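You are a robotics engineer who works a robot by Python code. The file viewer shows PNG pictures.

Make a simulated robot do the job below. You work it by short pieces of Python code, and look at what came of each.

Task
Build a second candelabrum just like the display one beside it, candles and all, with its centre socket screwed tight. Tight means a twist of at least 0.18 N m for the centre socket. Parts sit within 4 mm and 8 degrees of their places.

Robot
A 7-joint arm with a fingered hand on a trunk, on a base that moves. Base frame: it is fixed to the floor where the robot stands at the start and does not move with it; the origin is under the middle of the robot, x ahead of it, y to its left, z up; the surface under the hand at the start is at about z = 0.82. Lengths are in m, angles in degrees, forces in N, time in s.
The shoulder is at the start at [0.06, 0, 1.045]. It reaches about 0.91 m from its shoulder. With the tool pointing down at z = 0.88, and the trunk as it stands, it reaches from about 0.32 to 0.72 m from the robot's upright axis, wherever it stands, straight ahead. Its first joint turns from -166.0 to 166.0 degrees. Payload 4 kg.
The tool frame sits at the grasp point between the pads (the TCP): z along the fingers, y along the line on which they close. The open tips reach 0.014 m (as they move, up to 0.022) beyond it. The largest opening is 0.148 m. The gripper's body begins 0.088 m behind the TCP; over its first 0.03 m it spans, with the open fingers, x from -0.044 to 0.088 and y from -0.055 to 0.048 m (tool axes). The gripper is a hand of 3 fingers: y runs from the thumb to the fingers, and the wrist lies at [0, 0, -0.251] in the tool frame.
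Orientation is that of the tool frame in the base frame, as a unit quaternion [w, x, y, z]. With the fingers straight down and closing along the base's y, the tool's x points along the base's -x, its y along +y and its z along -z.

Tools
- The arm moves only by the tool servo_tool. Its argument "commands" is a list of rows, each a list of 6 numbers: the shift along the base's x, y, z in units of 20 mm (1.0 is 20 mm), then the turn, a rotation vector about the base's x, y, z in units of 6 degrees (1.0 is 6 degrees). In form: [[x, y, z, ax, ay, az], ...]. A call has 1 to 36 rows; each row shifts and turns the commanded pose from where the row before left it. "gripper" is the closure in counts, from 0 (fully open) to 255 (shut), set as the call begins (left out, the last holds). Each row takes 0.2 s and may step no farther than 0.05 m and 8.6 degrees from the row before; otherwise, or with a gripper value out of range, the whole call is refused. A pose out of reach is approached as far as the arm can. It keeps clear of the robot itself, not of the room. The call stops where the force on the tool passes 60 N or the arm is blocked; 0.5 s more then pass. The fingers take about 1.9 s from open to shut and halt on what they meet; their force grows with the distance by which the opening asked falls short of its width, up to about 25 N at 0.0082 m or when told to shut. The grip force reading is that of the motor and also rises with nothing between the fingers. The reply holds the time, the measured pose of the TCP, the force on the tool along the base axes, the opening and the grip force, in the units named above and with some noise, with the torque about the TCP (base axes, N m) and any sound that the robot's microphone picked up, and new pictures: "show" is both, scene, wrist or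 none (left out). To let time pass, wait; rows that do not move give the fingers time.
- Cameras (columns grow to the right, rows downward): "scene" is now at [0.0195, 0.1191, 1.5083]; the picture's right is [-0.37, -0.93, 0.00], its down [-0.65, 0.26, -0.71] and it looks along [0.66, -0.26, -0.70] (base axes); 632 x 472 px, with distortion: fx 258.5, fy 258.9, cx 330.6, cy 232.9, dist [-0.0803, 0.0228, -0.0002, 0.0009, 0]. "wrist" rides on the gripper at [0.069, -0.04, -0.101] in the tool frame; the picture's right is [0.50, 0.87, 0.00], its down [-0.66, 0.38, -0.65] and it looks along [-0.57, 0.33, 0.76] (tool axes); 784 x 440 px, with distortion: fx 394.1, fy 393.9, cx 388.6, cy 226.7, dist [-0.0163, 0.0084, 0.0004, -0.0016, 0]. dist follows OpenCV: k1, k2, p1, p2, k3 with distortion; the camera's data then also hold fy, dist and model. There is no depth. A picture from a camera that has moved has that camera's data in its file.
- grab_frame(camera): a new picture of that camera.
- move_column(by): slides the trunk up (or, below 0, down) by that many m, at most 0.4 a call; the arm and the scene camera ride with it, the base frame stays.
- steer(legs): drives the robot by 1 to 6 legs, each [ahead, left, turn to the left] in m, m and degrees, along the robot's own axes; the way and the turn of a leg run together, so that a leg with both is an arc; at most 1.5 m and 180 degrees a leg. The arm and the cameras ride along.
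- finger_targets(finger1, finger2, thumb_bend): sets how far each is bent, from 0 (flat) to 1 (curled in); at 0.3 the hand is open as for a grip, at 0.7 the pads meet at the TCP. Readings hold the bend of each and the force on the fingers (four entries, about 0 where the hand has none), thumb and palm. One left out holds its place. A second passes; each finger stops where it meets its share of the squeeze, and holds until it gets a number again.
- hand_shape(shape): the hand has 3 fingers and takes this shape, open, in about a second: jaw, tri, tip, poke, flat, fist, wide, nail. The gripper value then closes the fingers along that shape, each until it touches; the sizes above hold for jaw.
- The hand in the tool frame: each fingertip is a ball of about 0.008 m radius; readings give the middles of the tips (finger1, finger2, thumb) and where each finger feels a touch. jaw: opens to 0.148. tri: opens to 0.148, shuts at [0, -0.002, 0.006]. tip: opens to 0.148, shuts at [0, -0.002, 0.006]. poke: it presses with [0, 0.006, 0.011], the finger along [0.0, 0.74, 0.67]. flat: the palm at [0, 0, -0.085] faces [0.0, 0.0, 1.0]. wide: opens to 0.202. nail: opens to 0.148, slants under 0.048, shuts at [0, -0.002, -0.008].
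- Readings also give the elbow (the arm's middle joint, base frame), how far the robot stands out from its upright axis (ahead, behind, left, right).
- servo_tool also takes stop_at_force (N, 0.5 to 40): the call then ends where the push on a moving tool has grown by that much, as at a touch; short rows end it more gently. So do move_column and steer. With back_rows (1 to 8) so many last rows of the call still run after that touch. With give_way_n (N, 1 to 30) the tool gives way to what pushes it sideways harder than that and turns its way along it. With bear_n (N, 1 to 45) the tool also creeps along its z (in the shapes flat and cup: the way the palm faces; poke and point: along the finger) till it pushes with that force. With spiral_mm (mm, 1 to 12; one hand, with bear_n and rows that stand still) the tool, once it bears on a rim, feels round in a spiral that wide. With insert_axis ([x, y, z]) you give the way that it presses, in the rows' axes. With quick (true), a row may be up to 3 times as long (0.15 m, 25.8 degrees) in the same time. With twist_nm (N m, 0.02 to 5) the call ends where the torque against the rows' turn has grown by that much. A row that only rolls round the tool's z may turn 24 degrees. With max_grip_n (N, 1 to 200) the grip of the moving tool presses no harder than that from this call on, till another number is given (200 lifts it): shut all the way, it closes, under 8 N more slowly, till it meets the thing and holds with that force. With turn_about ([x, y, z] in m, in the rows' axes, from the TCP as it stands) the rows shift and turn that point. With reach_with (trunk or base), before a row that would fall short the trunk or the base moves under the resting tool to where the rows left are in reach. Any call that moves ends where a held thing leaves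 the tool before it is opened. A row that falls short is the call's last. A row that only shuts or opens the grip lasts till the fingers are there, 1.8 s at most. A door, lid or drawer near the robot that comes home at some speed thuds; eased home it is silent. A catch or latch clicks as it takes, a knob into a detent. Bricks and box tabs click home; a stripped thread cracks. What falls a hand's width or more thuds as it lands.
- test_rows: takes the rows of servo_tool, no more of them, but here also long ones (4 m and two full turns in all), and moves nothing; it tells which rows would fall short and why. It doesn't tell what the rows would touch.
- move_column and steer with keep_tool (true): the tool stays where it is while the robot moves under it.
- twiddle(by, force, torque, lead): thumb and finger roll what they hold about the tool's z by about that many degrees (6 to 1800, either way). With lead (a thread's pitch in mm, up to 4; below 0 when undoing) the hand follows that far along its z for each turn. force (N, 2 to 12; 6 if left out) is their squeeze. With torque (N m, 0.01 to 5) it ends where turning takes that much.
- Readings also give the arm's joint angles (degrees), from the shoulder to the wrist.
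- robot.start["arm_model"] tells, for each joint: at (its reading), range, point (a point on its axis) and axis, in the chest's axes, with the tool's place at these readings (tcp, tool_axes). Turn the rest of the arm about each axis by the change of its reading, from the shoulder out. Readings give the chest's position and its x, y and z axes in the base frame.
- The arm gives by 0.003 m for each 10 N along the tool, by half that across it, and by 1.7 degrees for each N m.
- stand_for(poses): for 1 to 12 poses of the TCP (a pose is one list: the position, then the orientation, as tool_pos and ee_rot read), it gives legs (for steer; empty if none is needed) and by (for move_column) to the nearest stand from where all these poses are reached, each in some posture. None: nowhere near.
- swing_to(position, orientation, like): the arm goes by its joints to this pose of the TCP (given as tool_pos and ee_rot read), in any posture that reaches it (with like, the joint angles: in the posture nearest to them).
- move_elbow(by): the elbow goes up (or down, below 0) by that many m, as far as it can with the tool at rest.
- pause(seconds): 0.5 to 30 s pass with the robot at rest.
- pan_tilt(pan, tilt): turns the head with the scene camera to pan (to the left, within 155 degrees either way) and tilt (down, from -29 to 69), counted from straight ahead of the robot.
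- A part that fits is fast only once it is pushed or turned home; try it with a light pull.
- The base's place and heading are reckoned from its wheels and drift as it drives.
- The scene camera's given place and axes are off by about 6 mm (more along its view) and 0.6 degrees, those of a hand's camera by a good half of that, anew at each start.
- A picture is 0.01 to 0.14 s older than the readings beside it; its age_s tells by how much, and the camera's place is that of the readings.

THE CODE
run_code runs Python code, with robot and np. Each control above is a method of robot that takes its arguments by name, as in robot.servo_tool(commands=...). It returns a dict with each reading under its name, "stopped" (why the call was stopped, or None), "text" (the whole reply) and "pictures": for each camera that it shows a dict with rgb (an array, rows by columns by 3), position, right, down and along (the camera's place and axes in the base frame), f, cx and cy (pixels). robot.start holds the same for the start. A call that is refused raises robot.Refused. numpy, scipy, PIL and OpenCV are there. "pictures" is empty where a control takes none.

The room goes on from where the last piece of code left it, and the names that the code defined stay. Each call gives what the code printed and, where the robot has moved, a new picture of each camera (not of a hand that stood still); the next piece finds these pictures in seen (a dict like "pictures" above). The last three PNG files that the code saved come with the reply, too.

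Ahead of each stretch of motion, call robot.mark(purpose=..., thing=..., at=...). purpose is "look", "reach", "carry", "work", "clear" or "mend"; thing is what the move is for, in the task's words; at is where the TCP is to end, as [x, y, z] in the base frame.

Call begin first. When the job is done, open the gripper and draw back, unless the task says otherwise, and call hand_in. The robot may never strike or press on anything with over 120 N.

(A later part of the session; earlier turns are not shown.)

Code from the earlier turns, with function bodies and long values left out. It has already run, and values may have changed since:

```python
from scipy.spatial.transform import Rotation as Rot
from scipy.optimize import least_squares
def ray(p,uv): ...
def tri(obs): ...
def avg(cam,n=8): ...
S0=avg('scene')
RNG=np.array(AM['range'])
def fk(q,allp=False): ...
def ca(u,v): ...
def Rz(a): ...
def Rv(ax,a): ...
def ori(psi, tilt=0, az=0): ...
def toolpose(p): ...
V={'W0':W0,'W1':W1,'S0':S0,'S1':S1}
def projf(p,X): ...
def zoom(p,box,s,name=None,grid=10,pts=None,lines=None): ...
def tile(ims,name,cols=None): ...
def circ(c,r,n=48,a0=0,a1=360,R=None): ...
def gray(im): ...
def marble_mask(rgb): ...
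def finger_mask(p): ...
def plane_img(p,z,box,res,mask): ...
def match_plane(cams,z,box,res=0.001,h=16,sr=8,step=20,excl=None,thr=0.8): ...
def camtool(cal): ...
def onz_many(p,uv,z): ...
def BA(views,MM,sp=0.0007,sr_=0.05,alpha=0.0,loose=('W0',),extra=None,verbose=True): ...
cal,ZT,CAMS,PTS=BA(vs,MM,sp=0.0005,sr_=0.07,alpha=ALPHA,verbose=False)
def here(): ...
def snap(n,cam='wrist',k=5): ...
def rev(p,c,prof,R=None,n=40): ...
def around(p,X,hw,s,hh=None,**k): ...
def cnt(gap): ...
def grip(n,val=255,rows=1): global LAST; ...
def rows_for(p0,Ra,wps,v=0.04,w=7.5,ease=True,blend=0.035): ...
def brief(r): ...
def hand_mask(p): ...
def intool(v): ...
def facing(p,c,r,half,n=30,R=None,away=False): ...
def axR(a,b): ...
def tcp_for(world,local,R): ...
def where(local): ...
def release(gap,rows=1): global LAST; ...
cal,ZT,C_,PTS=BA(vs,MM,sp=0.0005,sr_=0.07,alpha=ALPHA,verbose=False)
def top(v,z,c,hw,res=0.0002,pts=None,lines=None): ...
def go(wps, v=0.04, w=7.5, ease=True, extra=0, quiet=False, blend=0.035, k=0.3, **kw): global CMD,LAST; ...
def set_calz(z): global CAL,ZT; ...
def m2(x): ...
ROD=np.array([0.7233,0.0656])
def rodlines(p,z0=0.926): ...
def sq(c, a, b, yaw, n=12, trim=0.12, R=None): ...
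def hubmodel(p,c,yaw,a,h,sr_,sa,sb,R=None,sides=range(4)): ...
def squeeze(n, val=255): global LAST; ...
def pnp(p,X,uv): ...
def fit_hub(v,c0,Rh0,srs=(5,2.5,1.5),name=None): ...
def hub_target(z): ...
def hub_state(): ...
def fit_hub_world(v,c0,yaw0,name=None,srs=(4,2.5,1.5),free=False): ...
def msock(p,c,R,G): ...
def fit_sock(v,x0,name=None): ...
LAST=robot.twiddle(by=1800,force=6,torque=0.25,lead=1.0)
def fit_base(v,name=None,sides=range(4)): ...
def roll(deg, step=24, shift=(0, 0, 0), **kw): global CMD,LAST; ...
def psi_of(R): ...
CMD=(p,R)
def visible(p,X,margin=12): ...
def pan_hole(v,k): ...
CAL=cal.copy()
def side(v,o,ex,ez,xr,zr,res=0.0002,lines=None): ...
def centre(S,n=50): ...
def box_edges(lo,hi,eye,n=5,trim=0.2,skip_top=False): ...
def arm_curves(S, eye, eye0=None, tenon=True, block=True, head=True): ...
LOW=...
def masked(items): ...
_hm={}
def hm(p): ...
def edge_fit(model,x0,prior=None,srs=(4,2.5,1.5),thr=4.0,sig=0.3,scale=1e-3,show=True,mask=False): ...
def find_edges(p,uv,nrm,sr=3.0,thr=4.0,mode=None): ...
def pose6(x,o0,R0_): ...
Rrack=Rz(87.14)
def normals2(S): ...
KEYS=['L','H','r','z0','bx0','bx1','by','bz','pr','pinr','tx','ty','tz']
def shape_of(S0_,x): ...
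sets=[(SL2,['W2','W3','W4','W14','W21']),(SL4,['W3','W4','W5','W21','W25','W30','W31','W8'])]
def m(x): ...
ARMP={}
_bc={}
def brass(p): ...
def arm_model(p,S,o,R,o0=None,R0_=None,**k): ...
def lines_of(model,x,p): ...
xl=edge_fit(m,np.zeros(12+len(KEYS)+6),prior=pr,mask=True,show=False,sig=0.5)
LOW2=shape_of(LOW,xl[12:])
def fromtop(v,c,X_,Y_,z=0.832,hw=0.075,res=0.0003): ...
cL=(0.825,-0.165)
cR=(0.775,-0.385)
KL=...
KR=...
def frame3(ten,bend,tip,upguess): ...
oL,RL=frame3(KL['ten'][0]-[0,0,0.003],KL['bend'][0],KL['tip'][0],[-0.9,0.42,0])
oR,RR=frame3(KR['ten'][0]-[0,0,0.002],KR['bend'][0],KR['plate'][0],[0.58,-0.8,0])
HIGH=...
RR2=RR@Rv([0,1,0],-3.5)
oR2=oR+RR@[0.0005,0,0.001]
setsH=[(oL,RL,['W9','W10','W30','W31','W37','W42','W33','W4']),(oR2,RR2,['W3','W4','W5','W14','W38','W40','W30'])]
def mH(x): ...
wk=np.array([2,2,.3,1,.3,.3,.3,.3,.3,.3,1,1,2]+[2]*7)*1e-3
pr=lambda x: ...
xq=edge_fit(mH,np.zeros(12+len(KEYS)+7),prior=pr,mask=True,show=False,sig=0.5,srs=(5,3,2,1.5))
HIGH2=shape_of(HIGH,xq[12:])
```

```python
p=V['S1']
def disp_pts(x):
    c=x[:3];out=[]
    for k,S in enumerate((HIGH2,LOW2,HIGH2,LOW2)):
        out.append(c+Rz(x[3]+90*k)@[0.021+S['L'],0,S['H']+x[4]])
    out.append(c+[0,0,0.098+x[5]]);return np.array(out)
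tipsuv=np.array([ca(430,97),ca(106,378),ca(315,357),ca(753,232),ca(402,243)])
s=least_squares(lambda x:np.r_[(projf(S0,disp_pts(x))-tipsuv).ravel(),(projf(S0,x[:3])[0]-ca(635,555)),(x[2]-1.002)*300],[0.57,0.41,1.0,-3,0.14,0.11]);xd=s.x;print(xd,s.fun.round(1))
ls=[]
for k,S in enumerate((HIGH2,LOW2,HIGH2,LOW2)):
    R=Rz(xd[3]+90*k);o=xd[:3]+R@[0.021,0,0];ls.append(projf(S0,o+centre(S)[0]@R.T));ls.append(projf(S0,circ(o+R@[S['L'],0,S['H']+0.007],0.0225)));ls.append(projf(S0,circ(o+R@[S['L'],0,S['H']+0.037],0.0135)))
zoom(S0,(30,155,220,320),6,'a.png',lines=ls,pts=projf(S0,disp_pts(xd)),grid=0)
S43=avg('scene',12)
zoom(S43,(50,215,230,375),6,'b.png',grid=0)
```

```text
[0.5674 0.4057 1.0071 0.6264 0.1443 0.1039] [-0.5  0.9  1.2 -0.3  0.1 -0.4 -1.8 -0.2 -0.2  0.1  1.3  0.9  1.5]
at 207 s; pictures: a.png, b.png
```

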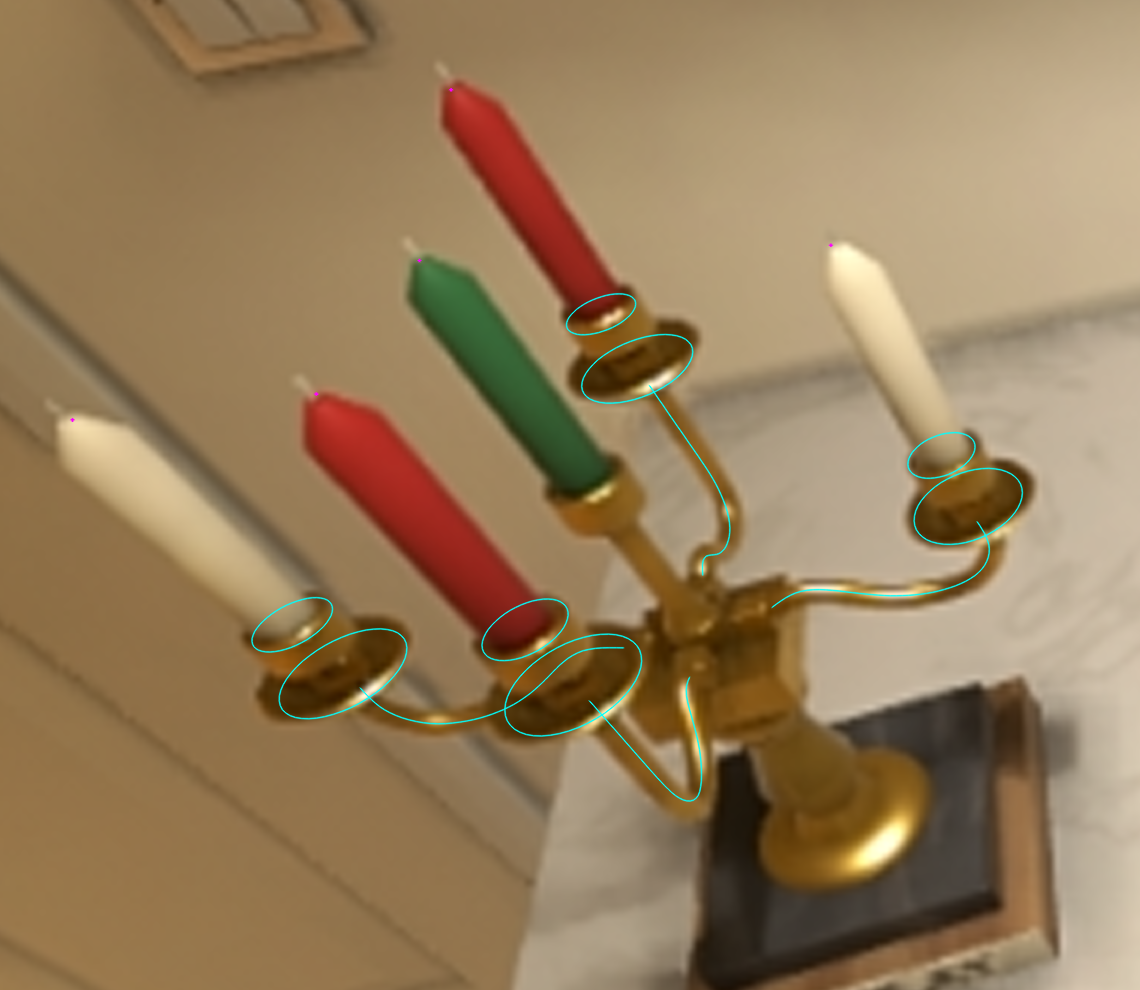

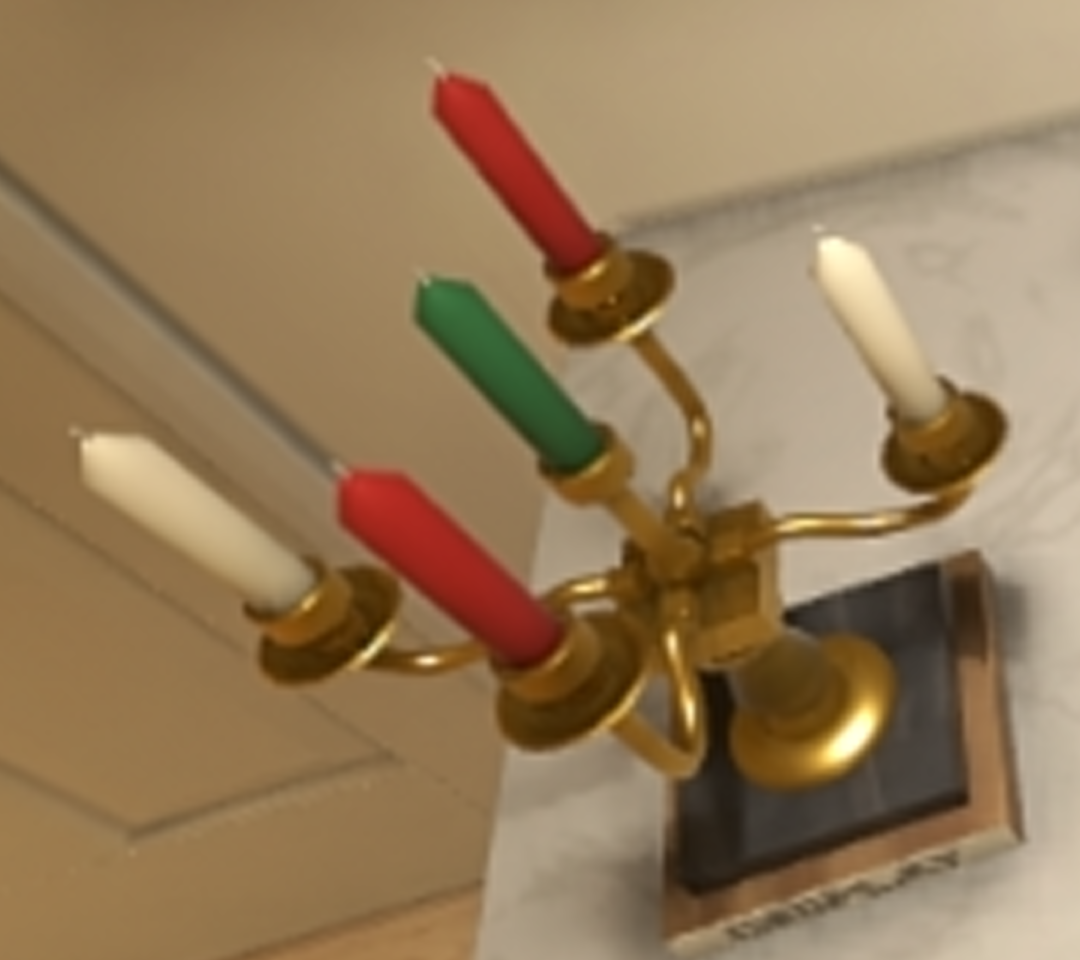

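```python
ct=camtool(CAL)
data={'W2':((88,178),(706,181),(109.5,76.7),(676.6,79.8)),'W5':((124,176),(655,183),(252.2,139.3),(557.3,122.8)),'W31':((162,182),(618,188),(284,153),(521,137)),'W33':((197,188),(583,194),(313,166),(492,148)),'W21':((92,174),(688,181),(221,128),(592,110))}
for v,(kt,kf,dt_,df) in data.items():
    tp=np.array(V[v]['tips']);out=[]
    for th,sg,uv,off in ((-90,1,dt_,0.0105),(-90,1,kt,0.0125),(30,-1,df,0.0105),(30,-1,kf,0.0125)):
        o,d=ray(ct,uv);n=Rz(th)@[0,sg,0];X_=o+d*(off-o@n)/(d@n);out.append((Rz(th).T@X_*1e3)[[0,2]].round(1))
    print(v,'tip r',(np.linalg.norm(tp[:,:2],axis=1)*1e3).round(1),'thumb joint,knee',out[0],out[1],'f1',out[2],out[3])
S0_=V['S0'];S2=V['S2'];S1=V['S1']
print('shelf end',tri([(S0_,(541,4)),(S1,(569,5)),(S2,(549,47))]))
print('bracket',tri([(S0_,(323.5,50)),(S1,(334,55)),(S2,(333.5,89))]))
zoom(S43,(215,110,440,290),5,'a.png');zoom(V['S0'],(410,90,632,330),4,'b.png')
```

```text
W2 tip r [81.9 82.  82.2] thumb joint,knee [ 77.7 -19. ] [ 65.1 -51.3] f1 [ 77.6 -18.4] [ 65.6 -51.5]
W5 tip r [38.4 38.5 38.4] thumb joint,knee [ 46.2 -17.7] [ 61.3 -47.9] f1 [ 52.7 -14.3] [ 59.6 -47.8]
W31 tip r [27.2 27.1 28.3] thumb joint,knee [ 38.1 -17.3] [ 55.9 -45.8] f1 [ 43.7 -13.3] [ 54.4 -45.6]
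W33 tip r [18.6 20.7 19.3] thumb joint,knee [ 30.2 -17.1] [ 50.5 -43.7] f1 [ 36.1 -12.4] [ 48.8 -43.7]
W21 tip r [47.7 48.5 47.8] thumb joint,knee [ 53.5 -19. ] [ 65.1 -50.2] f1 [ 60.6 -15.5] [ 63.7 -50.1]
shelf end (array([ 0.7514, -0.8945,  1.4856]), [array([-0. ,  0.2]), array([ 0.8, -0.2]), array([-0.6, -0. ])])
bracket (array([ 0.9704, -0.2366,  1.3566]), [array([0.2, 0.2]), array([-0.2, -0.4]), array([-0. ,  0.1])])
at 207 s; pictures: a.png, b.png
```

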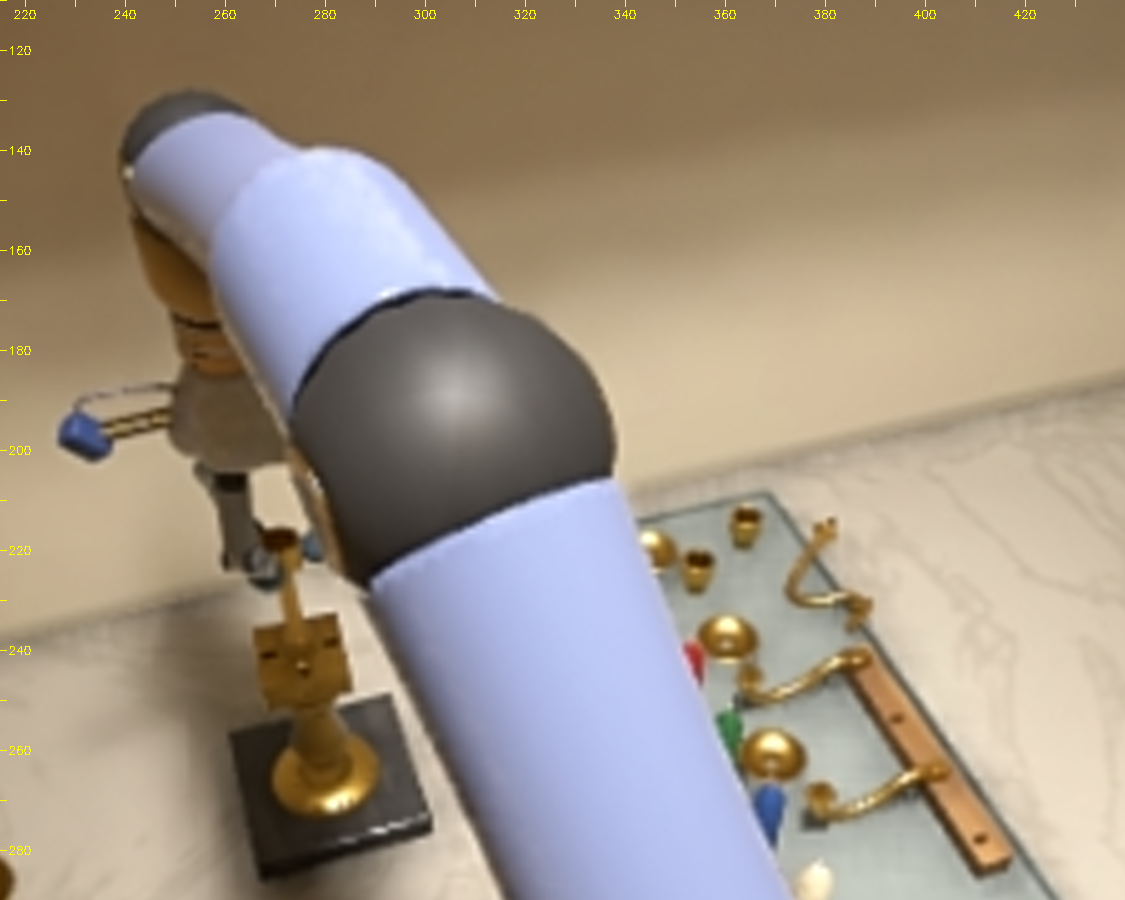

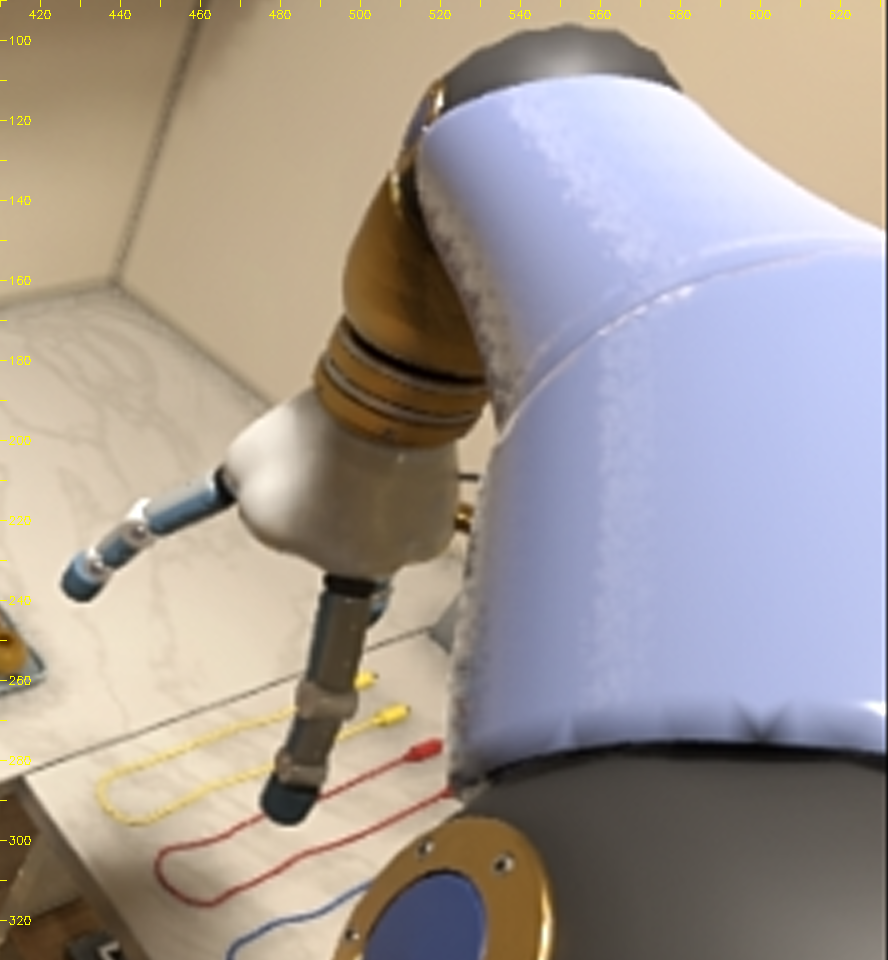

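```python
SH=np.array([0.1475,0,1.145]);CHEST=np.array([0.0875,0,1.145])
def seg(a,b,r,step=0.004):
    a=np.array(a,float);b=np.array(b,float);n=max(2,int(np.linalg.norm(b-a)/step)+1);return np.c_[a+np.linspace(0,1,n)[:,None]*(b-a),np.full(n,r)]
def ring(c,R_,r,n=24): return np.c_[circ(c,R_,n),np.full(n,r)]
def hand_spheres(rt):
    rt=np.broadcast_to(rt,3);out={}
    for nm,th,r in (('f1',30,rt[0]),('f2',150,rt[1]),('th',-90,rt[2])):
        Rr=Rz(th);kn=np.interp(r,[0.008,0.019,0.028,0.038,0.048,0.082],[0.043,0.050,0.055,0.0605,0.0645,0.0655])
        dj=r+np.interp(r,[0.008,0.019,0.048,0.082],[0.014,0.012,0.006,-0.004] if nm=='th' else [0.019,0.0175,0.013,-0.004])
        P_=[Rr@[r,0,0.006],Rr@[dj,0,-0.017 if nm=='th' else -0.013],Rr@[kn,0,-0.046],Rr@[0.035,0,-0.09]]
        out[nm+'tip']=np.r_[P_[0],0.009][None];out[nm]=np.r_[seg(P_[0]+0.3*(P_[1]-P_[0]),P_[1],0.0105),seg(P_[1],P_[2],0.0115),seg(P_[2],P_[3],0.0125)]
    out['palm']=np.r_[ring([0,0,-0.1],0.035,0.015,18),ring([0,0,-0.1],0.015,0.015,8),ring([0,0,-0.122],0.03,0.016,16)]
    out['wrist']=seg([0,0,-0.15],[0,0,-0.251],0.042,0.015)
    out['cam']=np.r_[[[0.075,-0.0435,-0.11,0.021]],seg([0.075,-0.0435,-0.115],[0.03,-0.017,-0.135],0.012)]
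    return out
def arm_spheres(S,o,R):
    c,_=centre(S,40);L=np.r_[np.c_[c,np.full(len(c),0.0046)],ring([S['L'],0,S['H']-0.0015],0.009,0.0018,16),seg([S['L'],0,S['H']],[S['L'],0,S['H']+0.015],0.0035),[[0.0013,0,0.007,0.008]],seg([0,0,-0.016],[0,0,0],0.004)]
    return np.c_[o+L[:,:3]@R.T,L[:,3]]
def candle_s(b): return np.r_[seg(np.array(b)+[0,0,0.01],np.array(b)+[0,0,0.103],0.0102),seg(np.array(b)+[0,0,0.11],np.array(b)+[0,0,0.124],0.003)]
def cup_s(t): return np.r_[ring(np.array(t)-[0,0,0.002],0.0115,0.002),ring(np.array(t)-[0,0,0.009],0.0115,0.002),ring(np.array(t)-[0,0,0.016],0.0115,0.002),seg(np.array(t)-[0,0,0.02],np.array(t)-[0,0,0.028],0.008)]
def pan_s(h): return np.r_[ring(np.array(h)+[0,0,0.005],0.024,0.0015,40),ring(np.array(h),0.012,0.002)]
ZF=0.8243
SC={}
for k in ('white1','white2','redA','redB','blue1','blue2','green'): SC[k]=candle_s([*PTS[k][:2],0.8270])
for k in ('cup1','cup2','cup3','cup4'): SC[k]=cup_s(PTS[k])
for k in ('pan1','pan2','pan3','pan4'): SC[k]=pan_s(PTS[k])
for k in ('low2','low4'): SC[k]=arm_spheres(LOW2,*ARMP[k])
for k in ('highL','highR'): SC[k]=arm_spheres(HIGH2,*ARMP[k])
Rtray=Rz(-2.9)
tc=[np.array(x) for x in ([0.4075,-0.3825,0.832],[0.9155,-0.4075,0.832],[0.9287,-0.1305,0.832],[0.4215,-0.1055,0.832])]
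SC['rim']=np.concatenate([seg(tc[i],tc[(i+1)%4],0.0025,0.003) for i in range(4)])
SC['rack']=np.concatenate([seg(PTS['slot1']+Rtray@[-0.017,dy,-0.004],PTS['slot1']+Rtray@[0.195,dy,-0.004],0.004) for dy in (-0.009,0,0.009)])
SC['block']=np.concatenate([seg([0.438,-0.2,0.835]+Rtray@[0,dy,0],[0.438,-0.2,0.835]+Rtray@[0.236,dy,0],0.004) for dy in np.arange(0,0.076,0.0125)])
SC['peg']=seg([0.7335,-0.1546,0.826],[0.7335,-0.1546,0.833],0.003)
HUB=np.array([0.7235,0.0656,0.9766]);HYAW=-6.55
SC['hub']=np.concatenate([seg(HUB+Rz(HYAW)@[-0.026,dy,dz],HUB+Rz(HYAW)@[0.026,dy,dz],0.003) for dy in np.linspace(-0.026,0.026,11) for dz in (-0.003,-0.018)])
SC['socket']=np.r_[seg(HUB+[0,0,0.006],HUB+[0,0,0.012],0.0104),seg(HUB+[0,0,0.02],HUB+[0,0,0.08],0.0065),cup_s(HUB+[0,0,0.098])[:72]+[0,0,0,0.0008]]
SC['stem']=np.r_[[[*ROD,0.941,0.0232]],seg([*ROD,0.86],[*ROD,0.915],0.021)]
dsp=disp_pts(xd);SC['display']=np.concatenate([np.r_[seg(t,t-[0,0,0.11],0.016,0.01),[[*(t-[0,0,0.137]),0.03]]] for t in dsp]+[seg([*xd[:2],0.84],[*xd[:2],1.0],0.05,0.02)])
def ik(p,R,q0=None):
    q0=np.array(LAST['joint angles'],float) if q0 is None else np.array(q0,float)
    def f(q):
        t,Rt=fk(q);return np.r_[(t+CHEST-p)*1e3,Rot.from_matrix(Rt@R.T).as_rotvec()*300,(q[2])*0.004,(q-q0)*0.001]
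    s=least_squares(f,np.clip(q0,RNG[:,0]+.1,RNG[:,1]-.1),bounds=(RNG[:,0],RNG[:,1]));return s.x,np.linalg.norm(s.fun[:6])
def clear(p,R,rt,skip=(),held=None,q=None,n=4,show=True):
    parts={k:np.c_[np.array(p)+s[:,:3]@R.T,s[:,3]] for k,s in {**hand_spheres(rt),**({'held':held} if held is not None else {})}.items()}
    if q is not None:
        pts=fk(q,True)[2]+CHEST;parts['fore']=seg(pts[3],pts[5],0.047,0.02);parts['upper']=seg(pts[1],pts[3],0.058,0.02)
    res=[]
    for a,s in parts.items():
        intray=(s[:,0]>0.41)&(s[:,0]<0.93)&(s[:,1]>-0.38-0.05*(s[:,0]-0.41))&(s[:,1]<-0.105-0.05*(s[:,0]-0.42))
        res.append(((s[:,2]-s[:,3]-np.where(intray,ZF,0.8205)).min(),a,'floor'))
        res.append(((0.985+0.05*s[:,1]-s[:,0]-s[:,3]).min(),a,'wall'))
        res.append(((np.hypot(np.maximum(0,0.795+0.05*s[:,1]-s[:,0]),np.maximum(0,1.465-s[:,2]))-s[:,3]).min(),a,'shelf'))
        for b,o in SC.items():
            if b in skip: continue
            d=np.linalg.norm(s[:,None,:3]-o[None,:,:3],axis=2)-s[:,None,3]-o[None,:,3];res.append((d.min(),a,b))
    res.sort();wr=np.array(p)-0.251*R[:,2]
    if show: print('   reach %.3f'%np.linalg.norm(wr-SH),'' if q is None else 'q '+str(np.round(q).astype(int)),' '.join('%s/%s %.1f'%(a,b,d*1e3) for d,a,b in res[:n]))
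    return res
def slot_pose(k): 
    R=Rz(HYAW+90*k);return HUB+R@[0.0209,0,0],R
def grasp(pt,zdir,ydir):
    z=np.array(zdir,float);z/=np.linalg.norm(z);y=np.array(ydir,float);y-=z*(y@z);y/=np.linalg.norm(y);R=np.c_[np.cross(y,z),y,z]
    return np.array(pt)-0.006*z,R
def world(pose,g_): return pose[0]+pose[1]@g_[0],pose[1]@g_[1]
c_,t_=centre(LOW2,200);i=np.argmin(abs(c_[:,0]-0.041));print(c_[i],np.degrees(np.arctan2(t_[i,2],t_[i,0])))
for arm in ('low2','low4'):
  for sgn in (1,-1):
    for rollk in (0,120,240):
        a=np.radians(22);gp,gR=grasp(c_[i],[-np.sin(a),0,-np.cos(a)],[0,sgn,0]);gR=gR@Rz(rollk)
        p,R=world(ARMP[arm],(gp,gR));q,e=ik(p,R,[25,50,0,70,0,60,-(psi_of(R)+130)]);print(arm,sgn,rollk,'psi',psi_of(R),'e',round(e,1));clear(p,R,0.023,skip=(arm,),q=q,n=3)
```

```text
[0.0412 0.     0.0035] -33.73968736292561
low2 1 0 psi 86.8 e 0.0
   reach 0.461 q [  23   47   -6  105  -46   25 -162] f2tip/floor 4.5 f2/floor 6.4 f1tip/rack 7.2
low2 1 120 psi -30.8 e 0.0
   reach 0.461 q [ 23  47  -6 105 -45  25 -42] f1tip/floor 4.5 f1/floor 6.4 thtip/rack 7.2
low2 1 240 psi -155.2 e 0.0
   reach 0.461 q [ 23  47  -6 105 -46  25  78] cam/green -20.0 thtip/floor 4.5 f2tip/rack 7.2
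low2 -1 0 psi -93.2 e 0.0
   reach 0.461 q [ 23  47  -6 105 -46  25  18] cam/blue1 -16.1 f1tip/floor 4.7 f1/floor 6.7
low2 -1 120 psi 149.2 e 49.8
   reach 0.461 q [  12   48  -20  116  -90    8 -172] thtip/floor 4.7 f1tip/rack 7.3 th/floor 8.4
low2 -1 240 psi 24.8 e 0.0
   reach 0.461 q [  23   47   -6  105  -46   25 -102] f2tip/floor 4.7 f2/floor 6.7 thtip/rack 7.3
low4 1 0 psi 87.1 e 0.0
   reach 0.573 q [  25   61    4   73  -39   44 -172] f2tip/floor 4.8 f2/floor 6.7 f1tip/rack 7.4
low4 1 120 psi -30.6 e 0.0
   reach 0.573 q [ 20  61  -3  73 -30  42 -57] f1tip/floor 4.8 f1/floor 6.7 thtip/rack 7.4
low4 1 240 psi -155.1 e 0.0
   reach 0.573 q [ 20  61  -3  73 -31  42  63] thtip/floor 4.8 f2tip/rack 7.4 th/floor 8.4
low4 -1 0 psi -92.9 e 0.0
   reach 0.573 q [ 20  61  -3  73 -30  42   3] cam/redB -5.3 f1tip/floor 4.8 f1/floor 6.7
low4 -1 120 psi 149.4 e 97.0
   reach 0.573 q [  18   54   -6  101  -90   19 -172] thtip/floor 4.8 f1tip/rack 7.4 th/floor 8.4
low4 -1 240 psi 24.9 e 0.0
   reach 0.573 q [  20   61   -3   73  -31   42 -117] f2tip/floor 4.8 f2/floor 6.7 thtip/rack 7.4
at 207 s; pictures: none, as the robot has not moved
```

```python
a=np.radians(24)
def tube_grasp(pt,zdir,pair,single,off=0.0042):
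    # pair: direction (arm frame) of the side with two fingers; single: which finger stands alone
    gp,gR=grasp(pt,zdir,pair);gp=gp+off*gR[:,1];return gp,gR@Rz({'th':0,'f2':120,'f1':240}[single])
GL=tube_grasp([0.036,0,0.006],[-np.sin(a),0,-np.cos(a)],[0,1,0],'f2')
pg,Rg=world(ARMP['low4'],GL);q,e=ik(pg,Rg);print(pg,psi_of(Rg));clear(pg,Rg,0.029,q=q,n=6)
def held_s(S,g_): 
    s=arm_spheres(S,np.zeros(3),np.eye(3));return np.c_[(s[:,:3]-g_[0])@g_[1],s[:,3]]
pp,Rp=world(slot_pose(1),GL);q,e=ik(pp,Rp);print(pp,psi_of(Rp));clear(pp,Rp,0.026,q=q,n=6)
def check_path(wps,rt,skip=(),held=None,start=None,v=0.02,arm=True):
    p,R=start or CMD or here();rows=rows_for(p,R,wps,v,4,False);worst={};q=np.array(LAST['joint angles'],float);mx=0;qs=[]
    for i,r in enumerate(rows):
        p=p+np.array(r[:3])*0.02;R=Rot.from_rotvec(np.radians(np.array(r[3:])*6)).as_matrix()@R
        if arm and (i%3==0 or i==len(rows)-1): q,e=ik(p,R,q);qs.append(q)
        mx=max(mx,np.linalg.norm(p-0.251*R[:,2]-SH))
        for d,a_,b in clear(p,R,rt,skip,held,q if arm else None,show=False)[:8]:
            if d<worst.get((a_,b),(9,))[0]: worst[(a_,b)]=(d,i)
    print('   path rows',len(rows),'max reach %.3f'%mx,' '.join('%s/%s %.1f@%d'%(*k,d*1e3,i) for k,(d,i) in sorted(worst.items(),key=lambda t:t[1])[:6]), '' if not arm else 'q6 max %d q7 %d..%d'%(max(abs(q[5]) for q in qs),min(q[6] for q in qs),max(q[6] for q in qs)))
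p,R=here();CMD=(p,R)
wp=[([0.722,0.064,1.115],ori(-115)),([0.69,-0.2,1.06],Rv([1,0,0],-10)@ori(-60)),(pg+[0,0,0.12]-0.02*Rg[:,2],Rg),(pg-0.05*Rg[:,2],Rg)]
check_path(wp,0.029)
```

```text
[ 0.6655 -0.3229  0.8543] -30.3
   reach 0.568 q [ 22  60   0  75 -37  42 -52] f1tip/floor 4.5 f1tip/low4 5.2 thtip/low4 6.0 f1/floor 6.3 f1/low4 7.1 thtip/rack 7.8
[0.7261 0.125  0.9881] -34.4
   reach 0.636 q [-21  61   0  46 -21  85 -28] thtip/hub 8.9 th/hub 14.2 f2tip/hub 20.2 thtip/socket 20.9 th/socket 21.6 f2/hub 22.6
   path rows 28 max reach 0.615 f1tip/socket 7.7@0 f2tip/socket 8.0@0 thtip/socket 9.1@0 f1/low4 11.9@27 f1/socket 13.3@0 f2/socket 13.6@0 q6 max 81 q7 -57..33
at 207 s; pictures: none, as the robot has not moved
```

```python
robot.mark(purpose="clear",thing="centre socket",at=[0.722,0.064,1.115])
release(0.043)
robot.mark(purpose="reach",thing="low arm",at=[float(x) for x in pg])
go(wp,blend=0.025)
c44=snap('W44')
def fit_arm(p,S,o0,R0_,name=None,srs=(6,3,1.5),mask=True,box=None,s=3,prior=(0.01,0.01),**k):
    m_=lambda x:arm_model(p,S,*pose6(x,o0,R0_),o0,R0_,**k)
    x=edge_fit(m_,np.zeros(6),prior=lambda x:np.r_[x[:3]/prior[0],x[3:]/prior[1]],mask=mask,srs=srs,show=False,sig=0.5)
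    print('  arm fit: shift mm',(x[:3]*1e3).round(2),'turn',np.degrees(x[3:]*20).round(2),'med px %.2f'%edge_fit.med,'sd',(edge_fit.sd[:3]*1e3).round(2),np.degrees(edge_fit.sd[3:]*20).round(2))
    if name:
        ls=lines_of(m_,x,p);al=np.concatenate(ls);b=box or (*(al.min(0)-15),*(al.max(0)+15));zoom(p,b,min(5,1000/max(b[2]-b[0],b[3]-b[1])),name,lines=ls)
    return pose6(x,o0,R0_)
_=fit_arm(c44,LOW2,*ARMP['low4'],name='a.png',tenon=False,prior=(0.0007,0.001))
```

```text
released: gap 0.0435 F [-0.3, 0.4, 0.0]
t 213.0 stop None F [0.2, 0.1, 0.3] T [-0.04, 0.01, 0.0] gap 0.0437 grip 0.0 ff [0.0, 0.0, 0.0, 0.0] q [16, 54, -6, 77, -29, 44, -55] ch 1.145
   at [ 0.6671 -0.3019  0.8998] err mm [ 0.6 -1.   0.6] deg [-0.06  0.07 -0.11]
  arm fit: shift mm [ 0.13 -0.29 -0.38] turn [-0.42 -0.1  -0.44] med px 0.25 sd [0.48 0.66 0.64] [1.05 0.93 0.73]
at 213 s; pictures: scene, wrist, a.png
```

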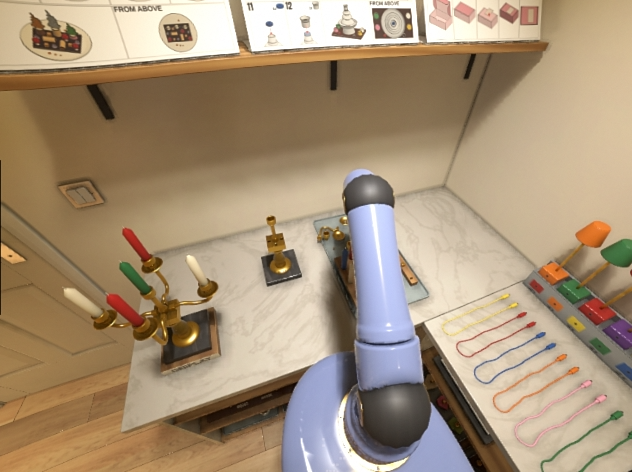

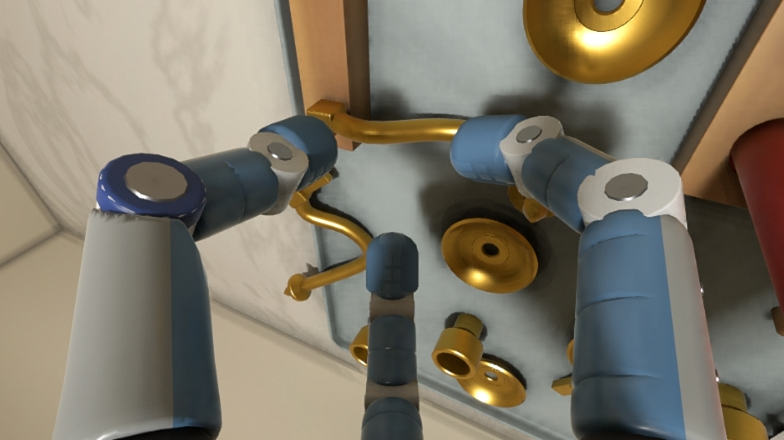

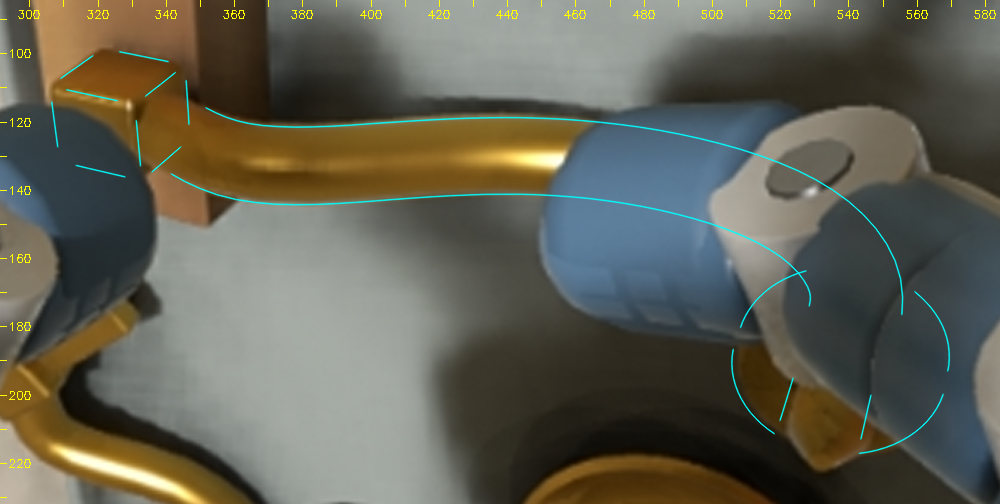

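```python
def preview(S,g_,bg='W33',extra=None):
    pt=intool(bg);o=-g_[1].T@g_[0];R=g_[1].T
    ls=[projf(pt,it[1]) for it in arm_model(pt,S,o,R)]+[projf(pt,o+l@R.T) for l in sq([-0.0209,0,-0.024],0.029,0.029,0,trim=0)]
    return zoom(pt,(130,0,650,330),1.0,lines=ls,grid=0)
z_=[-np.sin(a),0,-np.cos(a)]
tile([preview(LOW2,tube_grasp([0.036,0,0.006],z_,pr_,sg)) for pr_,sg in (([0,1,0],'f2'),([0,-1,0],'f1'),([0,1,0],'th'))],'a.png')
```

```text
at 213 s; pictures: a.png
```

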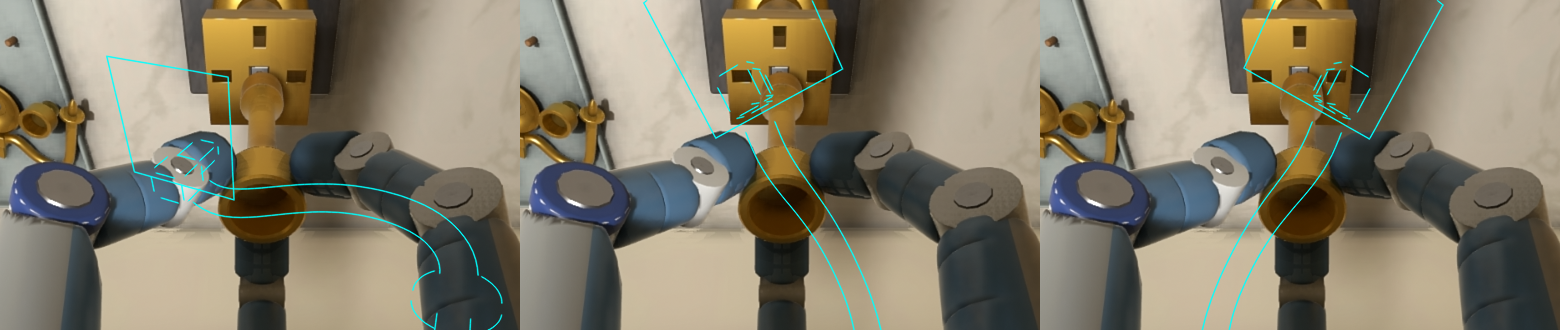

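```python
GL=tube_grasp([0.036,0,0.006],z_,[0,-1,0],'f1')
pg,Rg=world(ARMP['low4'],GL);q,e=ik(pg,Rg);clear(pg,Rg,0.029,q=q,n=6)
pp,Rp=world(slot_pose(1),GL);q,e=ik(pp,Rp);print(pp,psi_of(Rp));clear(pp,Rp,0.026,q=q,n=6)
wp=[(pg-0.025*Rg[:,2],Rg),(pg,Rg)]
check_path(wp,0.029)
go(wp,v=0.012,w=8,blend=0.005)
c45=snap('W45')
A45=fit_arm(c45,LOW2,*ARMP['low4'],name='a.png',tenon=False,prior=(0.0007,0.001))
```

```text
reach 0.576 q [  22   61    1   72  -38   44 -112] f2tip/floor 4.6 f2tip/low4 5.2 thtip/low4 6.0 f2/floor 6.4 f2/low4 7.1 thtip/rack 8.2
[0.7344 0.1241 0.9881] 21.3
   reach 0.644 q [-20  63   1  41 -22  87 -89] thtip/hub 8.9 th/hub 14.2 f1tip/hub 20.2 thtip/socket 20.9 th/socket 21.6 f1/hub 22.6
   path rows 16 max reach 0.576 f2tip/floor 4.6@15 f2tip/low4 5.2@15 thtip/low4 6.0@15 f2/floor 6.4@15 f2/low4 7.1@15 thtip/rack 8.2@15 q6 max 45 q7 -112..-56
t 215.6 stop None F [0.9, -0.1, -0.5] T [-0.02, -0.01, 0.01] gap 0.0437 grip 0.1 ff [0.0, 0.0, 0.1, 0.0] q [25, 61, 5, 71, -42, 45, -109] ch 1.145
   at [ 0.6745 -0.3243  0.8531] err mm [ 0.7 -1.  -1.2] deg [ 0.18 -0.16 -0.18]
  arm fit: shift mm [-0.1   0.06  0.54] turn [ 0.04 -0.25  0.03] med px 0.24 sd [0.08 0.04 0.25] [0.19 0.1  0.06]
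at 216 s; pictures: scene, wrist, a.png
```

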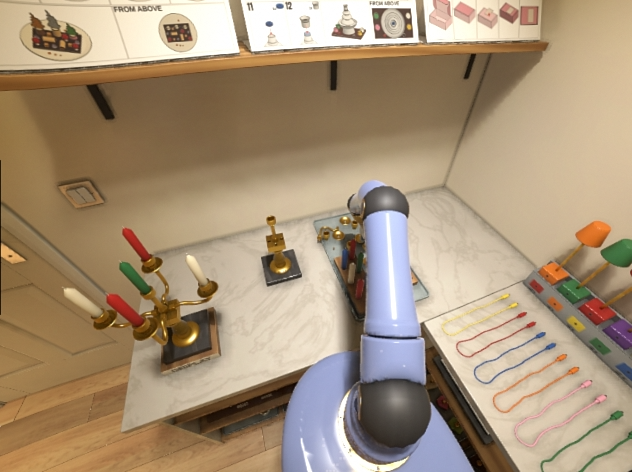

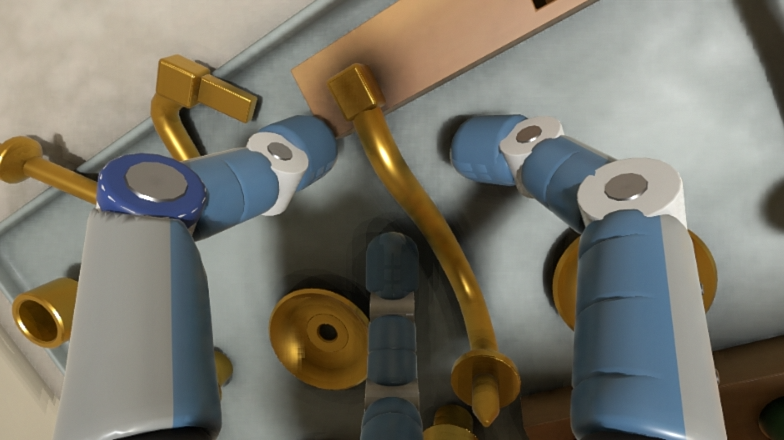

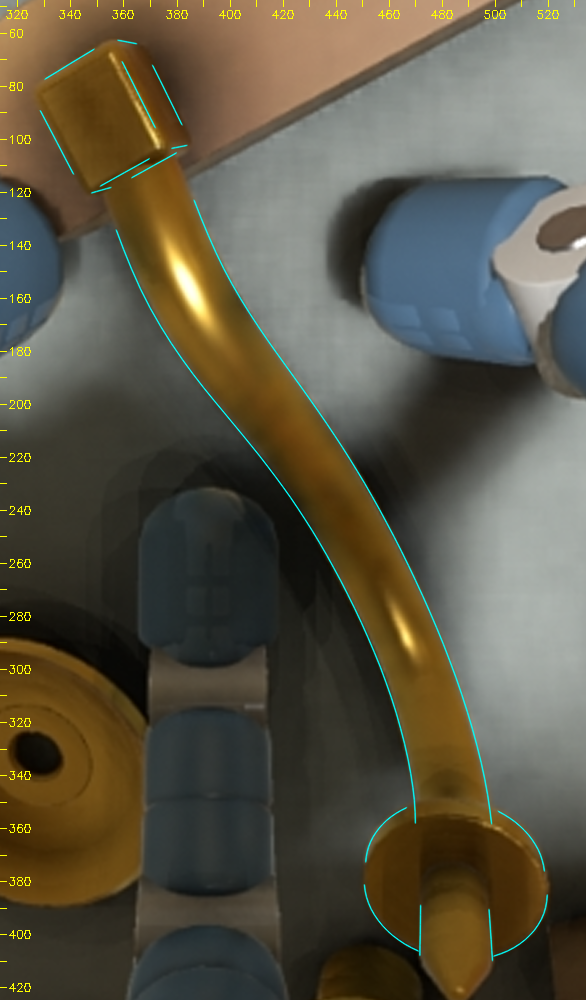

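```python
squeeze(15)
c46=snap('W46')
A46=fit_arm(c46,LOW2,*A45,name='a.png',tenon=False,prior=(0.003,0.003),srs=(8,4,2,1.5))
```

```text
t 217.7 stop None F [0.5, -1.7, -0.8] T [0.01, -0.01, 0.04] gap 0.0004 grip 15.2 ff [3.3, 0.0, 6.0, 0.0] q [25, 61, 5, 71, -42, 45, -109] ch 1.145
   >> mean force: [0.26, -0.12, 0.0]
   >> touch: [[0.0107, 0.0063, 0.0052], -, [0.0015, -0.0031, 0.0066]]
   tips [[0.0153, 0.0085, 0.0067], [-0.0075, 0.0039, 0.0072], [-0.0006, -0.0067, 0.0071]]
  arm fit: shift mm [-1.25  0.19 -1.93] turn [5.   7.61 1.82] med px 0.56 sd [0.1  0.04 0.34] [0.29 0.12 0.1 ]
at 218 s; pictures: scene, wrist, a.png
```

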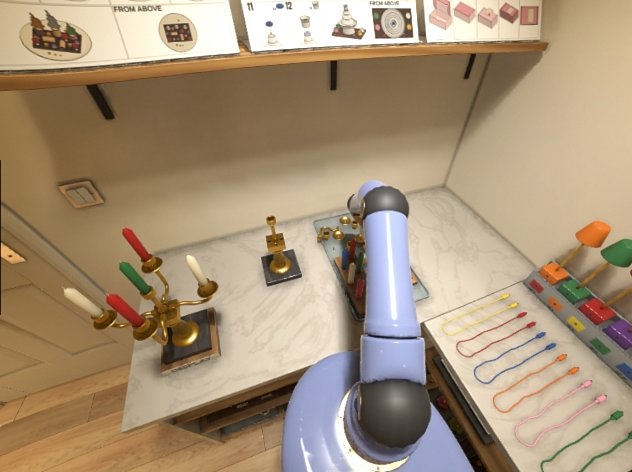

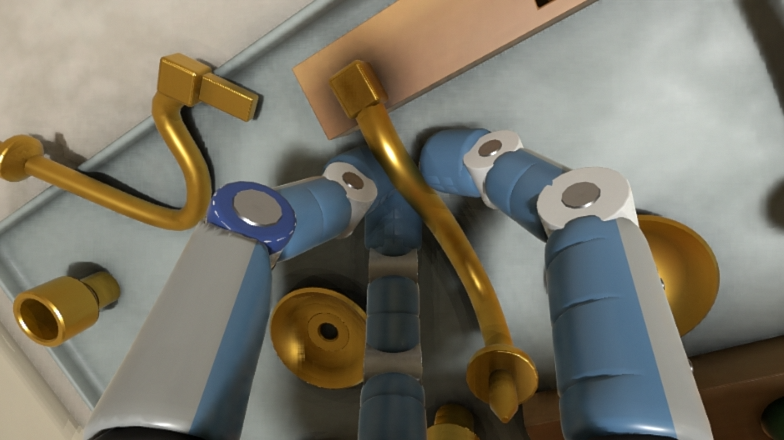

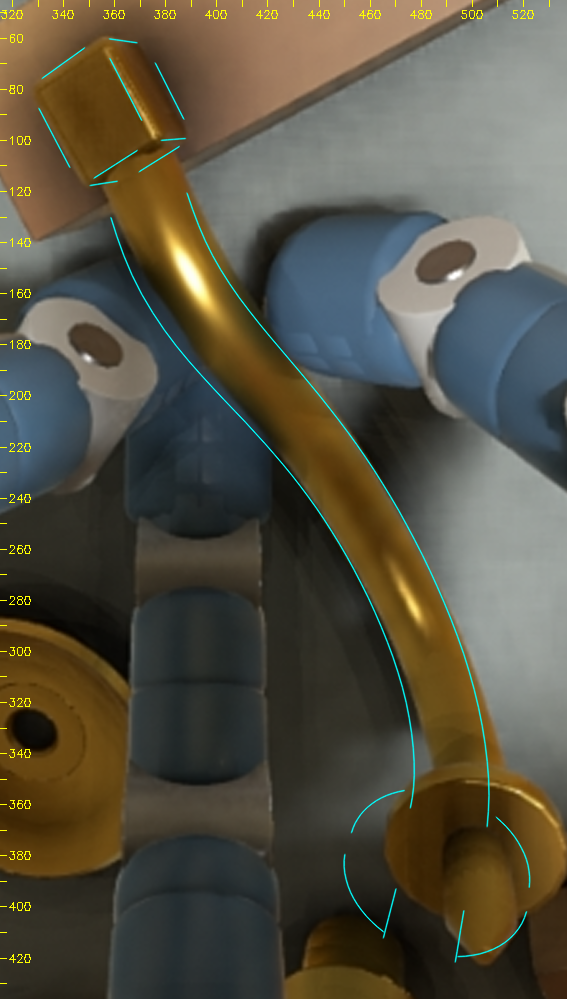

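```python
def bend_of(r): return 0.3+0.4*(0.082-r)/0.074
def fingers(**k):
    global LAST
    LAST=robot.finger_targets(**k);brief(LAST);print('   tips r',(np.linalg.norm(np.array(LAST['fingertips'])[:,:2],axis=1)*1e3).round(1),'z',[t[2] for t in LAST['fingertips']],LAST['bend']);return LAST
robot.mark(purpose="mend",thing="low arm",at=[float(x) for x in pg+[-0.002,0,0]])
fingers(finger1=bend_of(0.021),finger2=bend_of(0.0155),thumb_bend=bend_of(0.0155))
c47=snap('W47')
A47=fit_arm(c47,LOW2,*A45,name='a.png',tenon=False,prior=(0.001,0.002),srs=(12,6,3,1.5))
def in_tool(A,v): return V[v]['R'].T@(A[0]-V[v]['tcp']),V[v]['R'].T@A[1]
def tube_rel(S,A,v,ang):
    o,R=in_tool(A,v);c=(o+centre(S,300)[0]@R.T)@Rz(ang)
    for y in (-0.0135,0,0.0135):
        i=np.argmin(abs(c[:,1]-y)+10*(np.linalg.norm(c,axis=1)>0.03));print('   tube at',(c[i]*1e3).round(1))
tube_rel(LOW2,A47,'W47',30)
```

```text
t 219.0 stop None F [-0.5, -0.7, -1.0] T [-0.01, -0.02, 0.04] gap 0.0177 grip 0.2 ff [0.1, 0.0, 0.0, 0.0] q [25, 61, 5, 71, -42, 45, -109] ch 1.145
   >> mean force: [0.68, -0.14, 0.04]
   tips r [20.  17.6 17.6] z [0.0052, 0.0053, 0.0064] [0.63, 0.65, 0.65]
  arm fit: shift mm [-1.27  0.29  6.1 ] turn [-4.05 -1.12 -0.25] med px 0.37 sd [0.12 0.05 0.43] [0.29 0.11 0.08]
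   tube at [  6.5 -13.5  -1.4]
   tube at [ 6.3 -0.1  0.1]
   tube at [ 6.1 13.7  3.2]
at 219 s; pictures: scene, wrist, a.png
```

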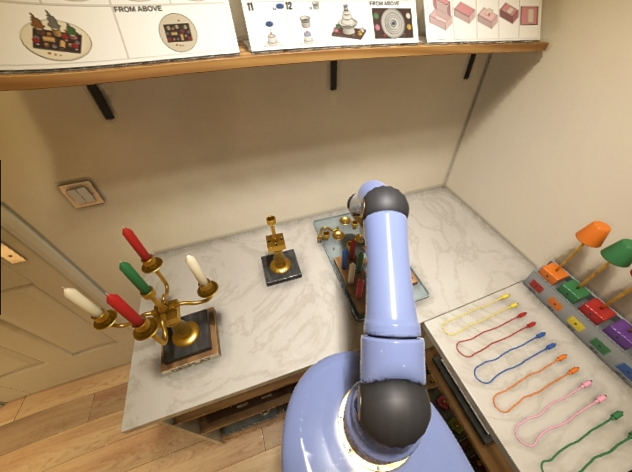

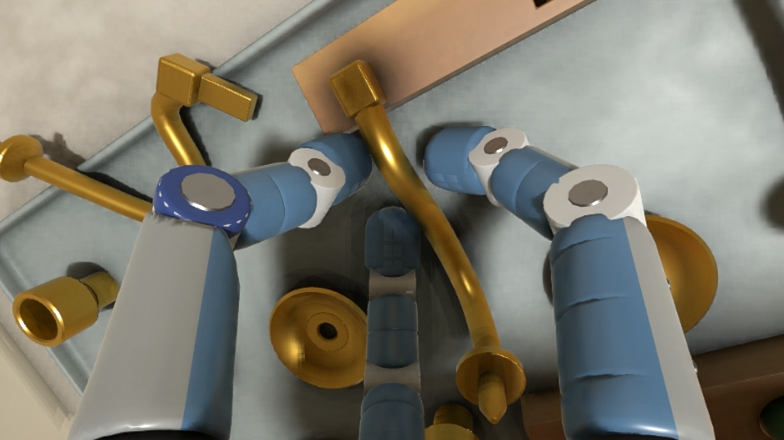

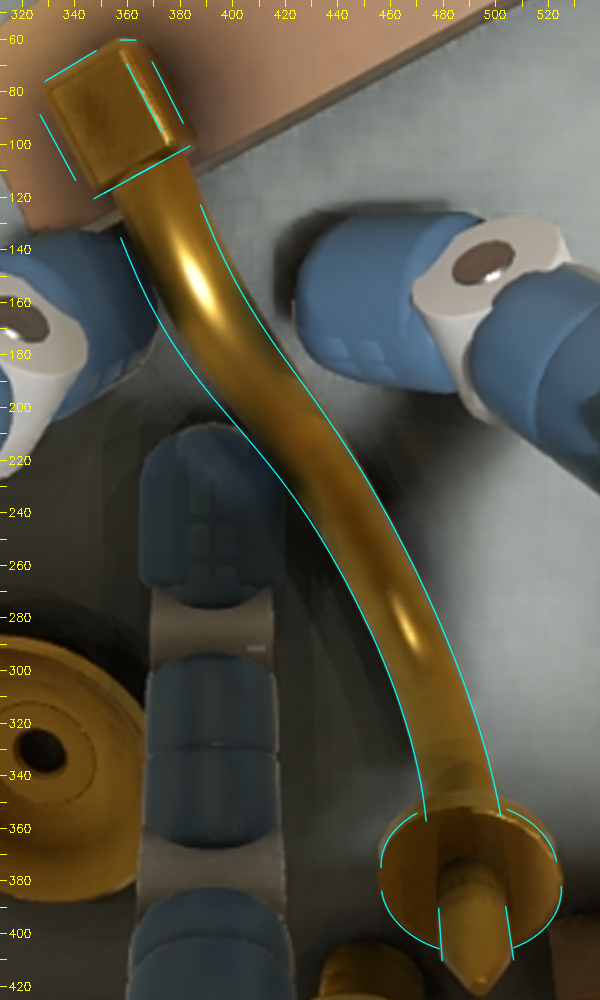

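```python
p,R=CMD
go([(p+0.004*(R@Rz(30)[:,0]),R)])
fingers(finger1=0.76,finger2=0.67,thumb_bend=0.67)
r=robot.pause(seconds=0.6);LAST=r;brief(r);print((np.linalg.norm(np.array(LAST['fingertips'])[:,:2],axis=1)*1e3).round(1),LAST['fingertips'])
c48=snap('W48')
zoom(c48,(290,40,560,440),2.4,'a.png')
```

```text
t 219.4 stop None F [1.0, 0.3, 0.3] T [-0.01, -0.02, 0.01] gap 0.018 grip 0.5 ff [0.0, 0.2, 1.0, 0.0] q [25, 61, 5, 73, -43, 44, -108] ch 1.145
   >> touch: [-, -, [0.0065, -0.0146, 0.0053]]
   at [ 0.6716 -0.3239  0.8526] err mm [ 1.5 -0.5 -1.3] deg [ 0.02 -0.17 -0.08]
t 220.7 stop None F [1.3, -1.2, -0.2] T [0.03, 0.02, 0.03] gap 0.0095 grip 7.9 ff [6.2, 3.5, 5.4, 0.1] q [25, 61, 5, 73, -43, 44, -108] ch 1.1449
   >> mean force: [2.12, -0.72, 0.1]
   >> touch: [[0.0077, 0.004, 0.0024], [-0.0062, 0.009, 0.0036], [0.0052, -0.0116, 0.0045]]
   tips r [14.4 12.3 15. ] z [0.0043, 0.0052, 0.0058] [0.67, 0.68, 0.66]
t 221.3 stop None F [0.8, -1.4, 0.4] T [0.03, -0.01, 0.05] gap 0.0095 grip 7.4 ff [6.3, 3.5, 5.0, 0.0] q [25, 61, 5, 73, -43, 44, -108] ch 1.145
   >> mean force: [1.42, -1.28, 0.16]
   >> touch: [[0.0077, 0.0041, 0.0027], [-0.0044, 0.0079, 0.0033], [0.005, -0.0121, 0.0041]]
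[14.4 12.3 15. ] [[0.0129, 0.0065, 0.0043], [-0.0109, 0.0058, 0.0052], [0.0004, -0.015, 0.0058]]
at 221 s; pictures: scene, wrist, a.png
```

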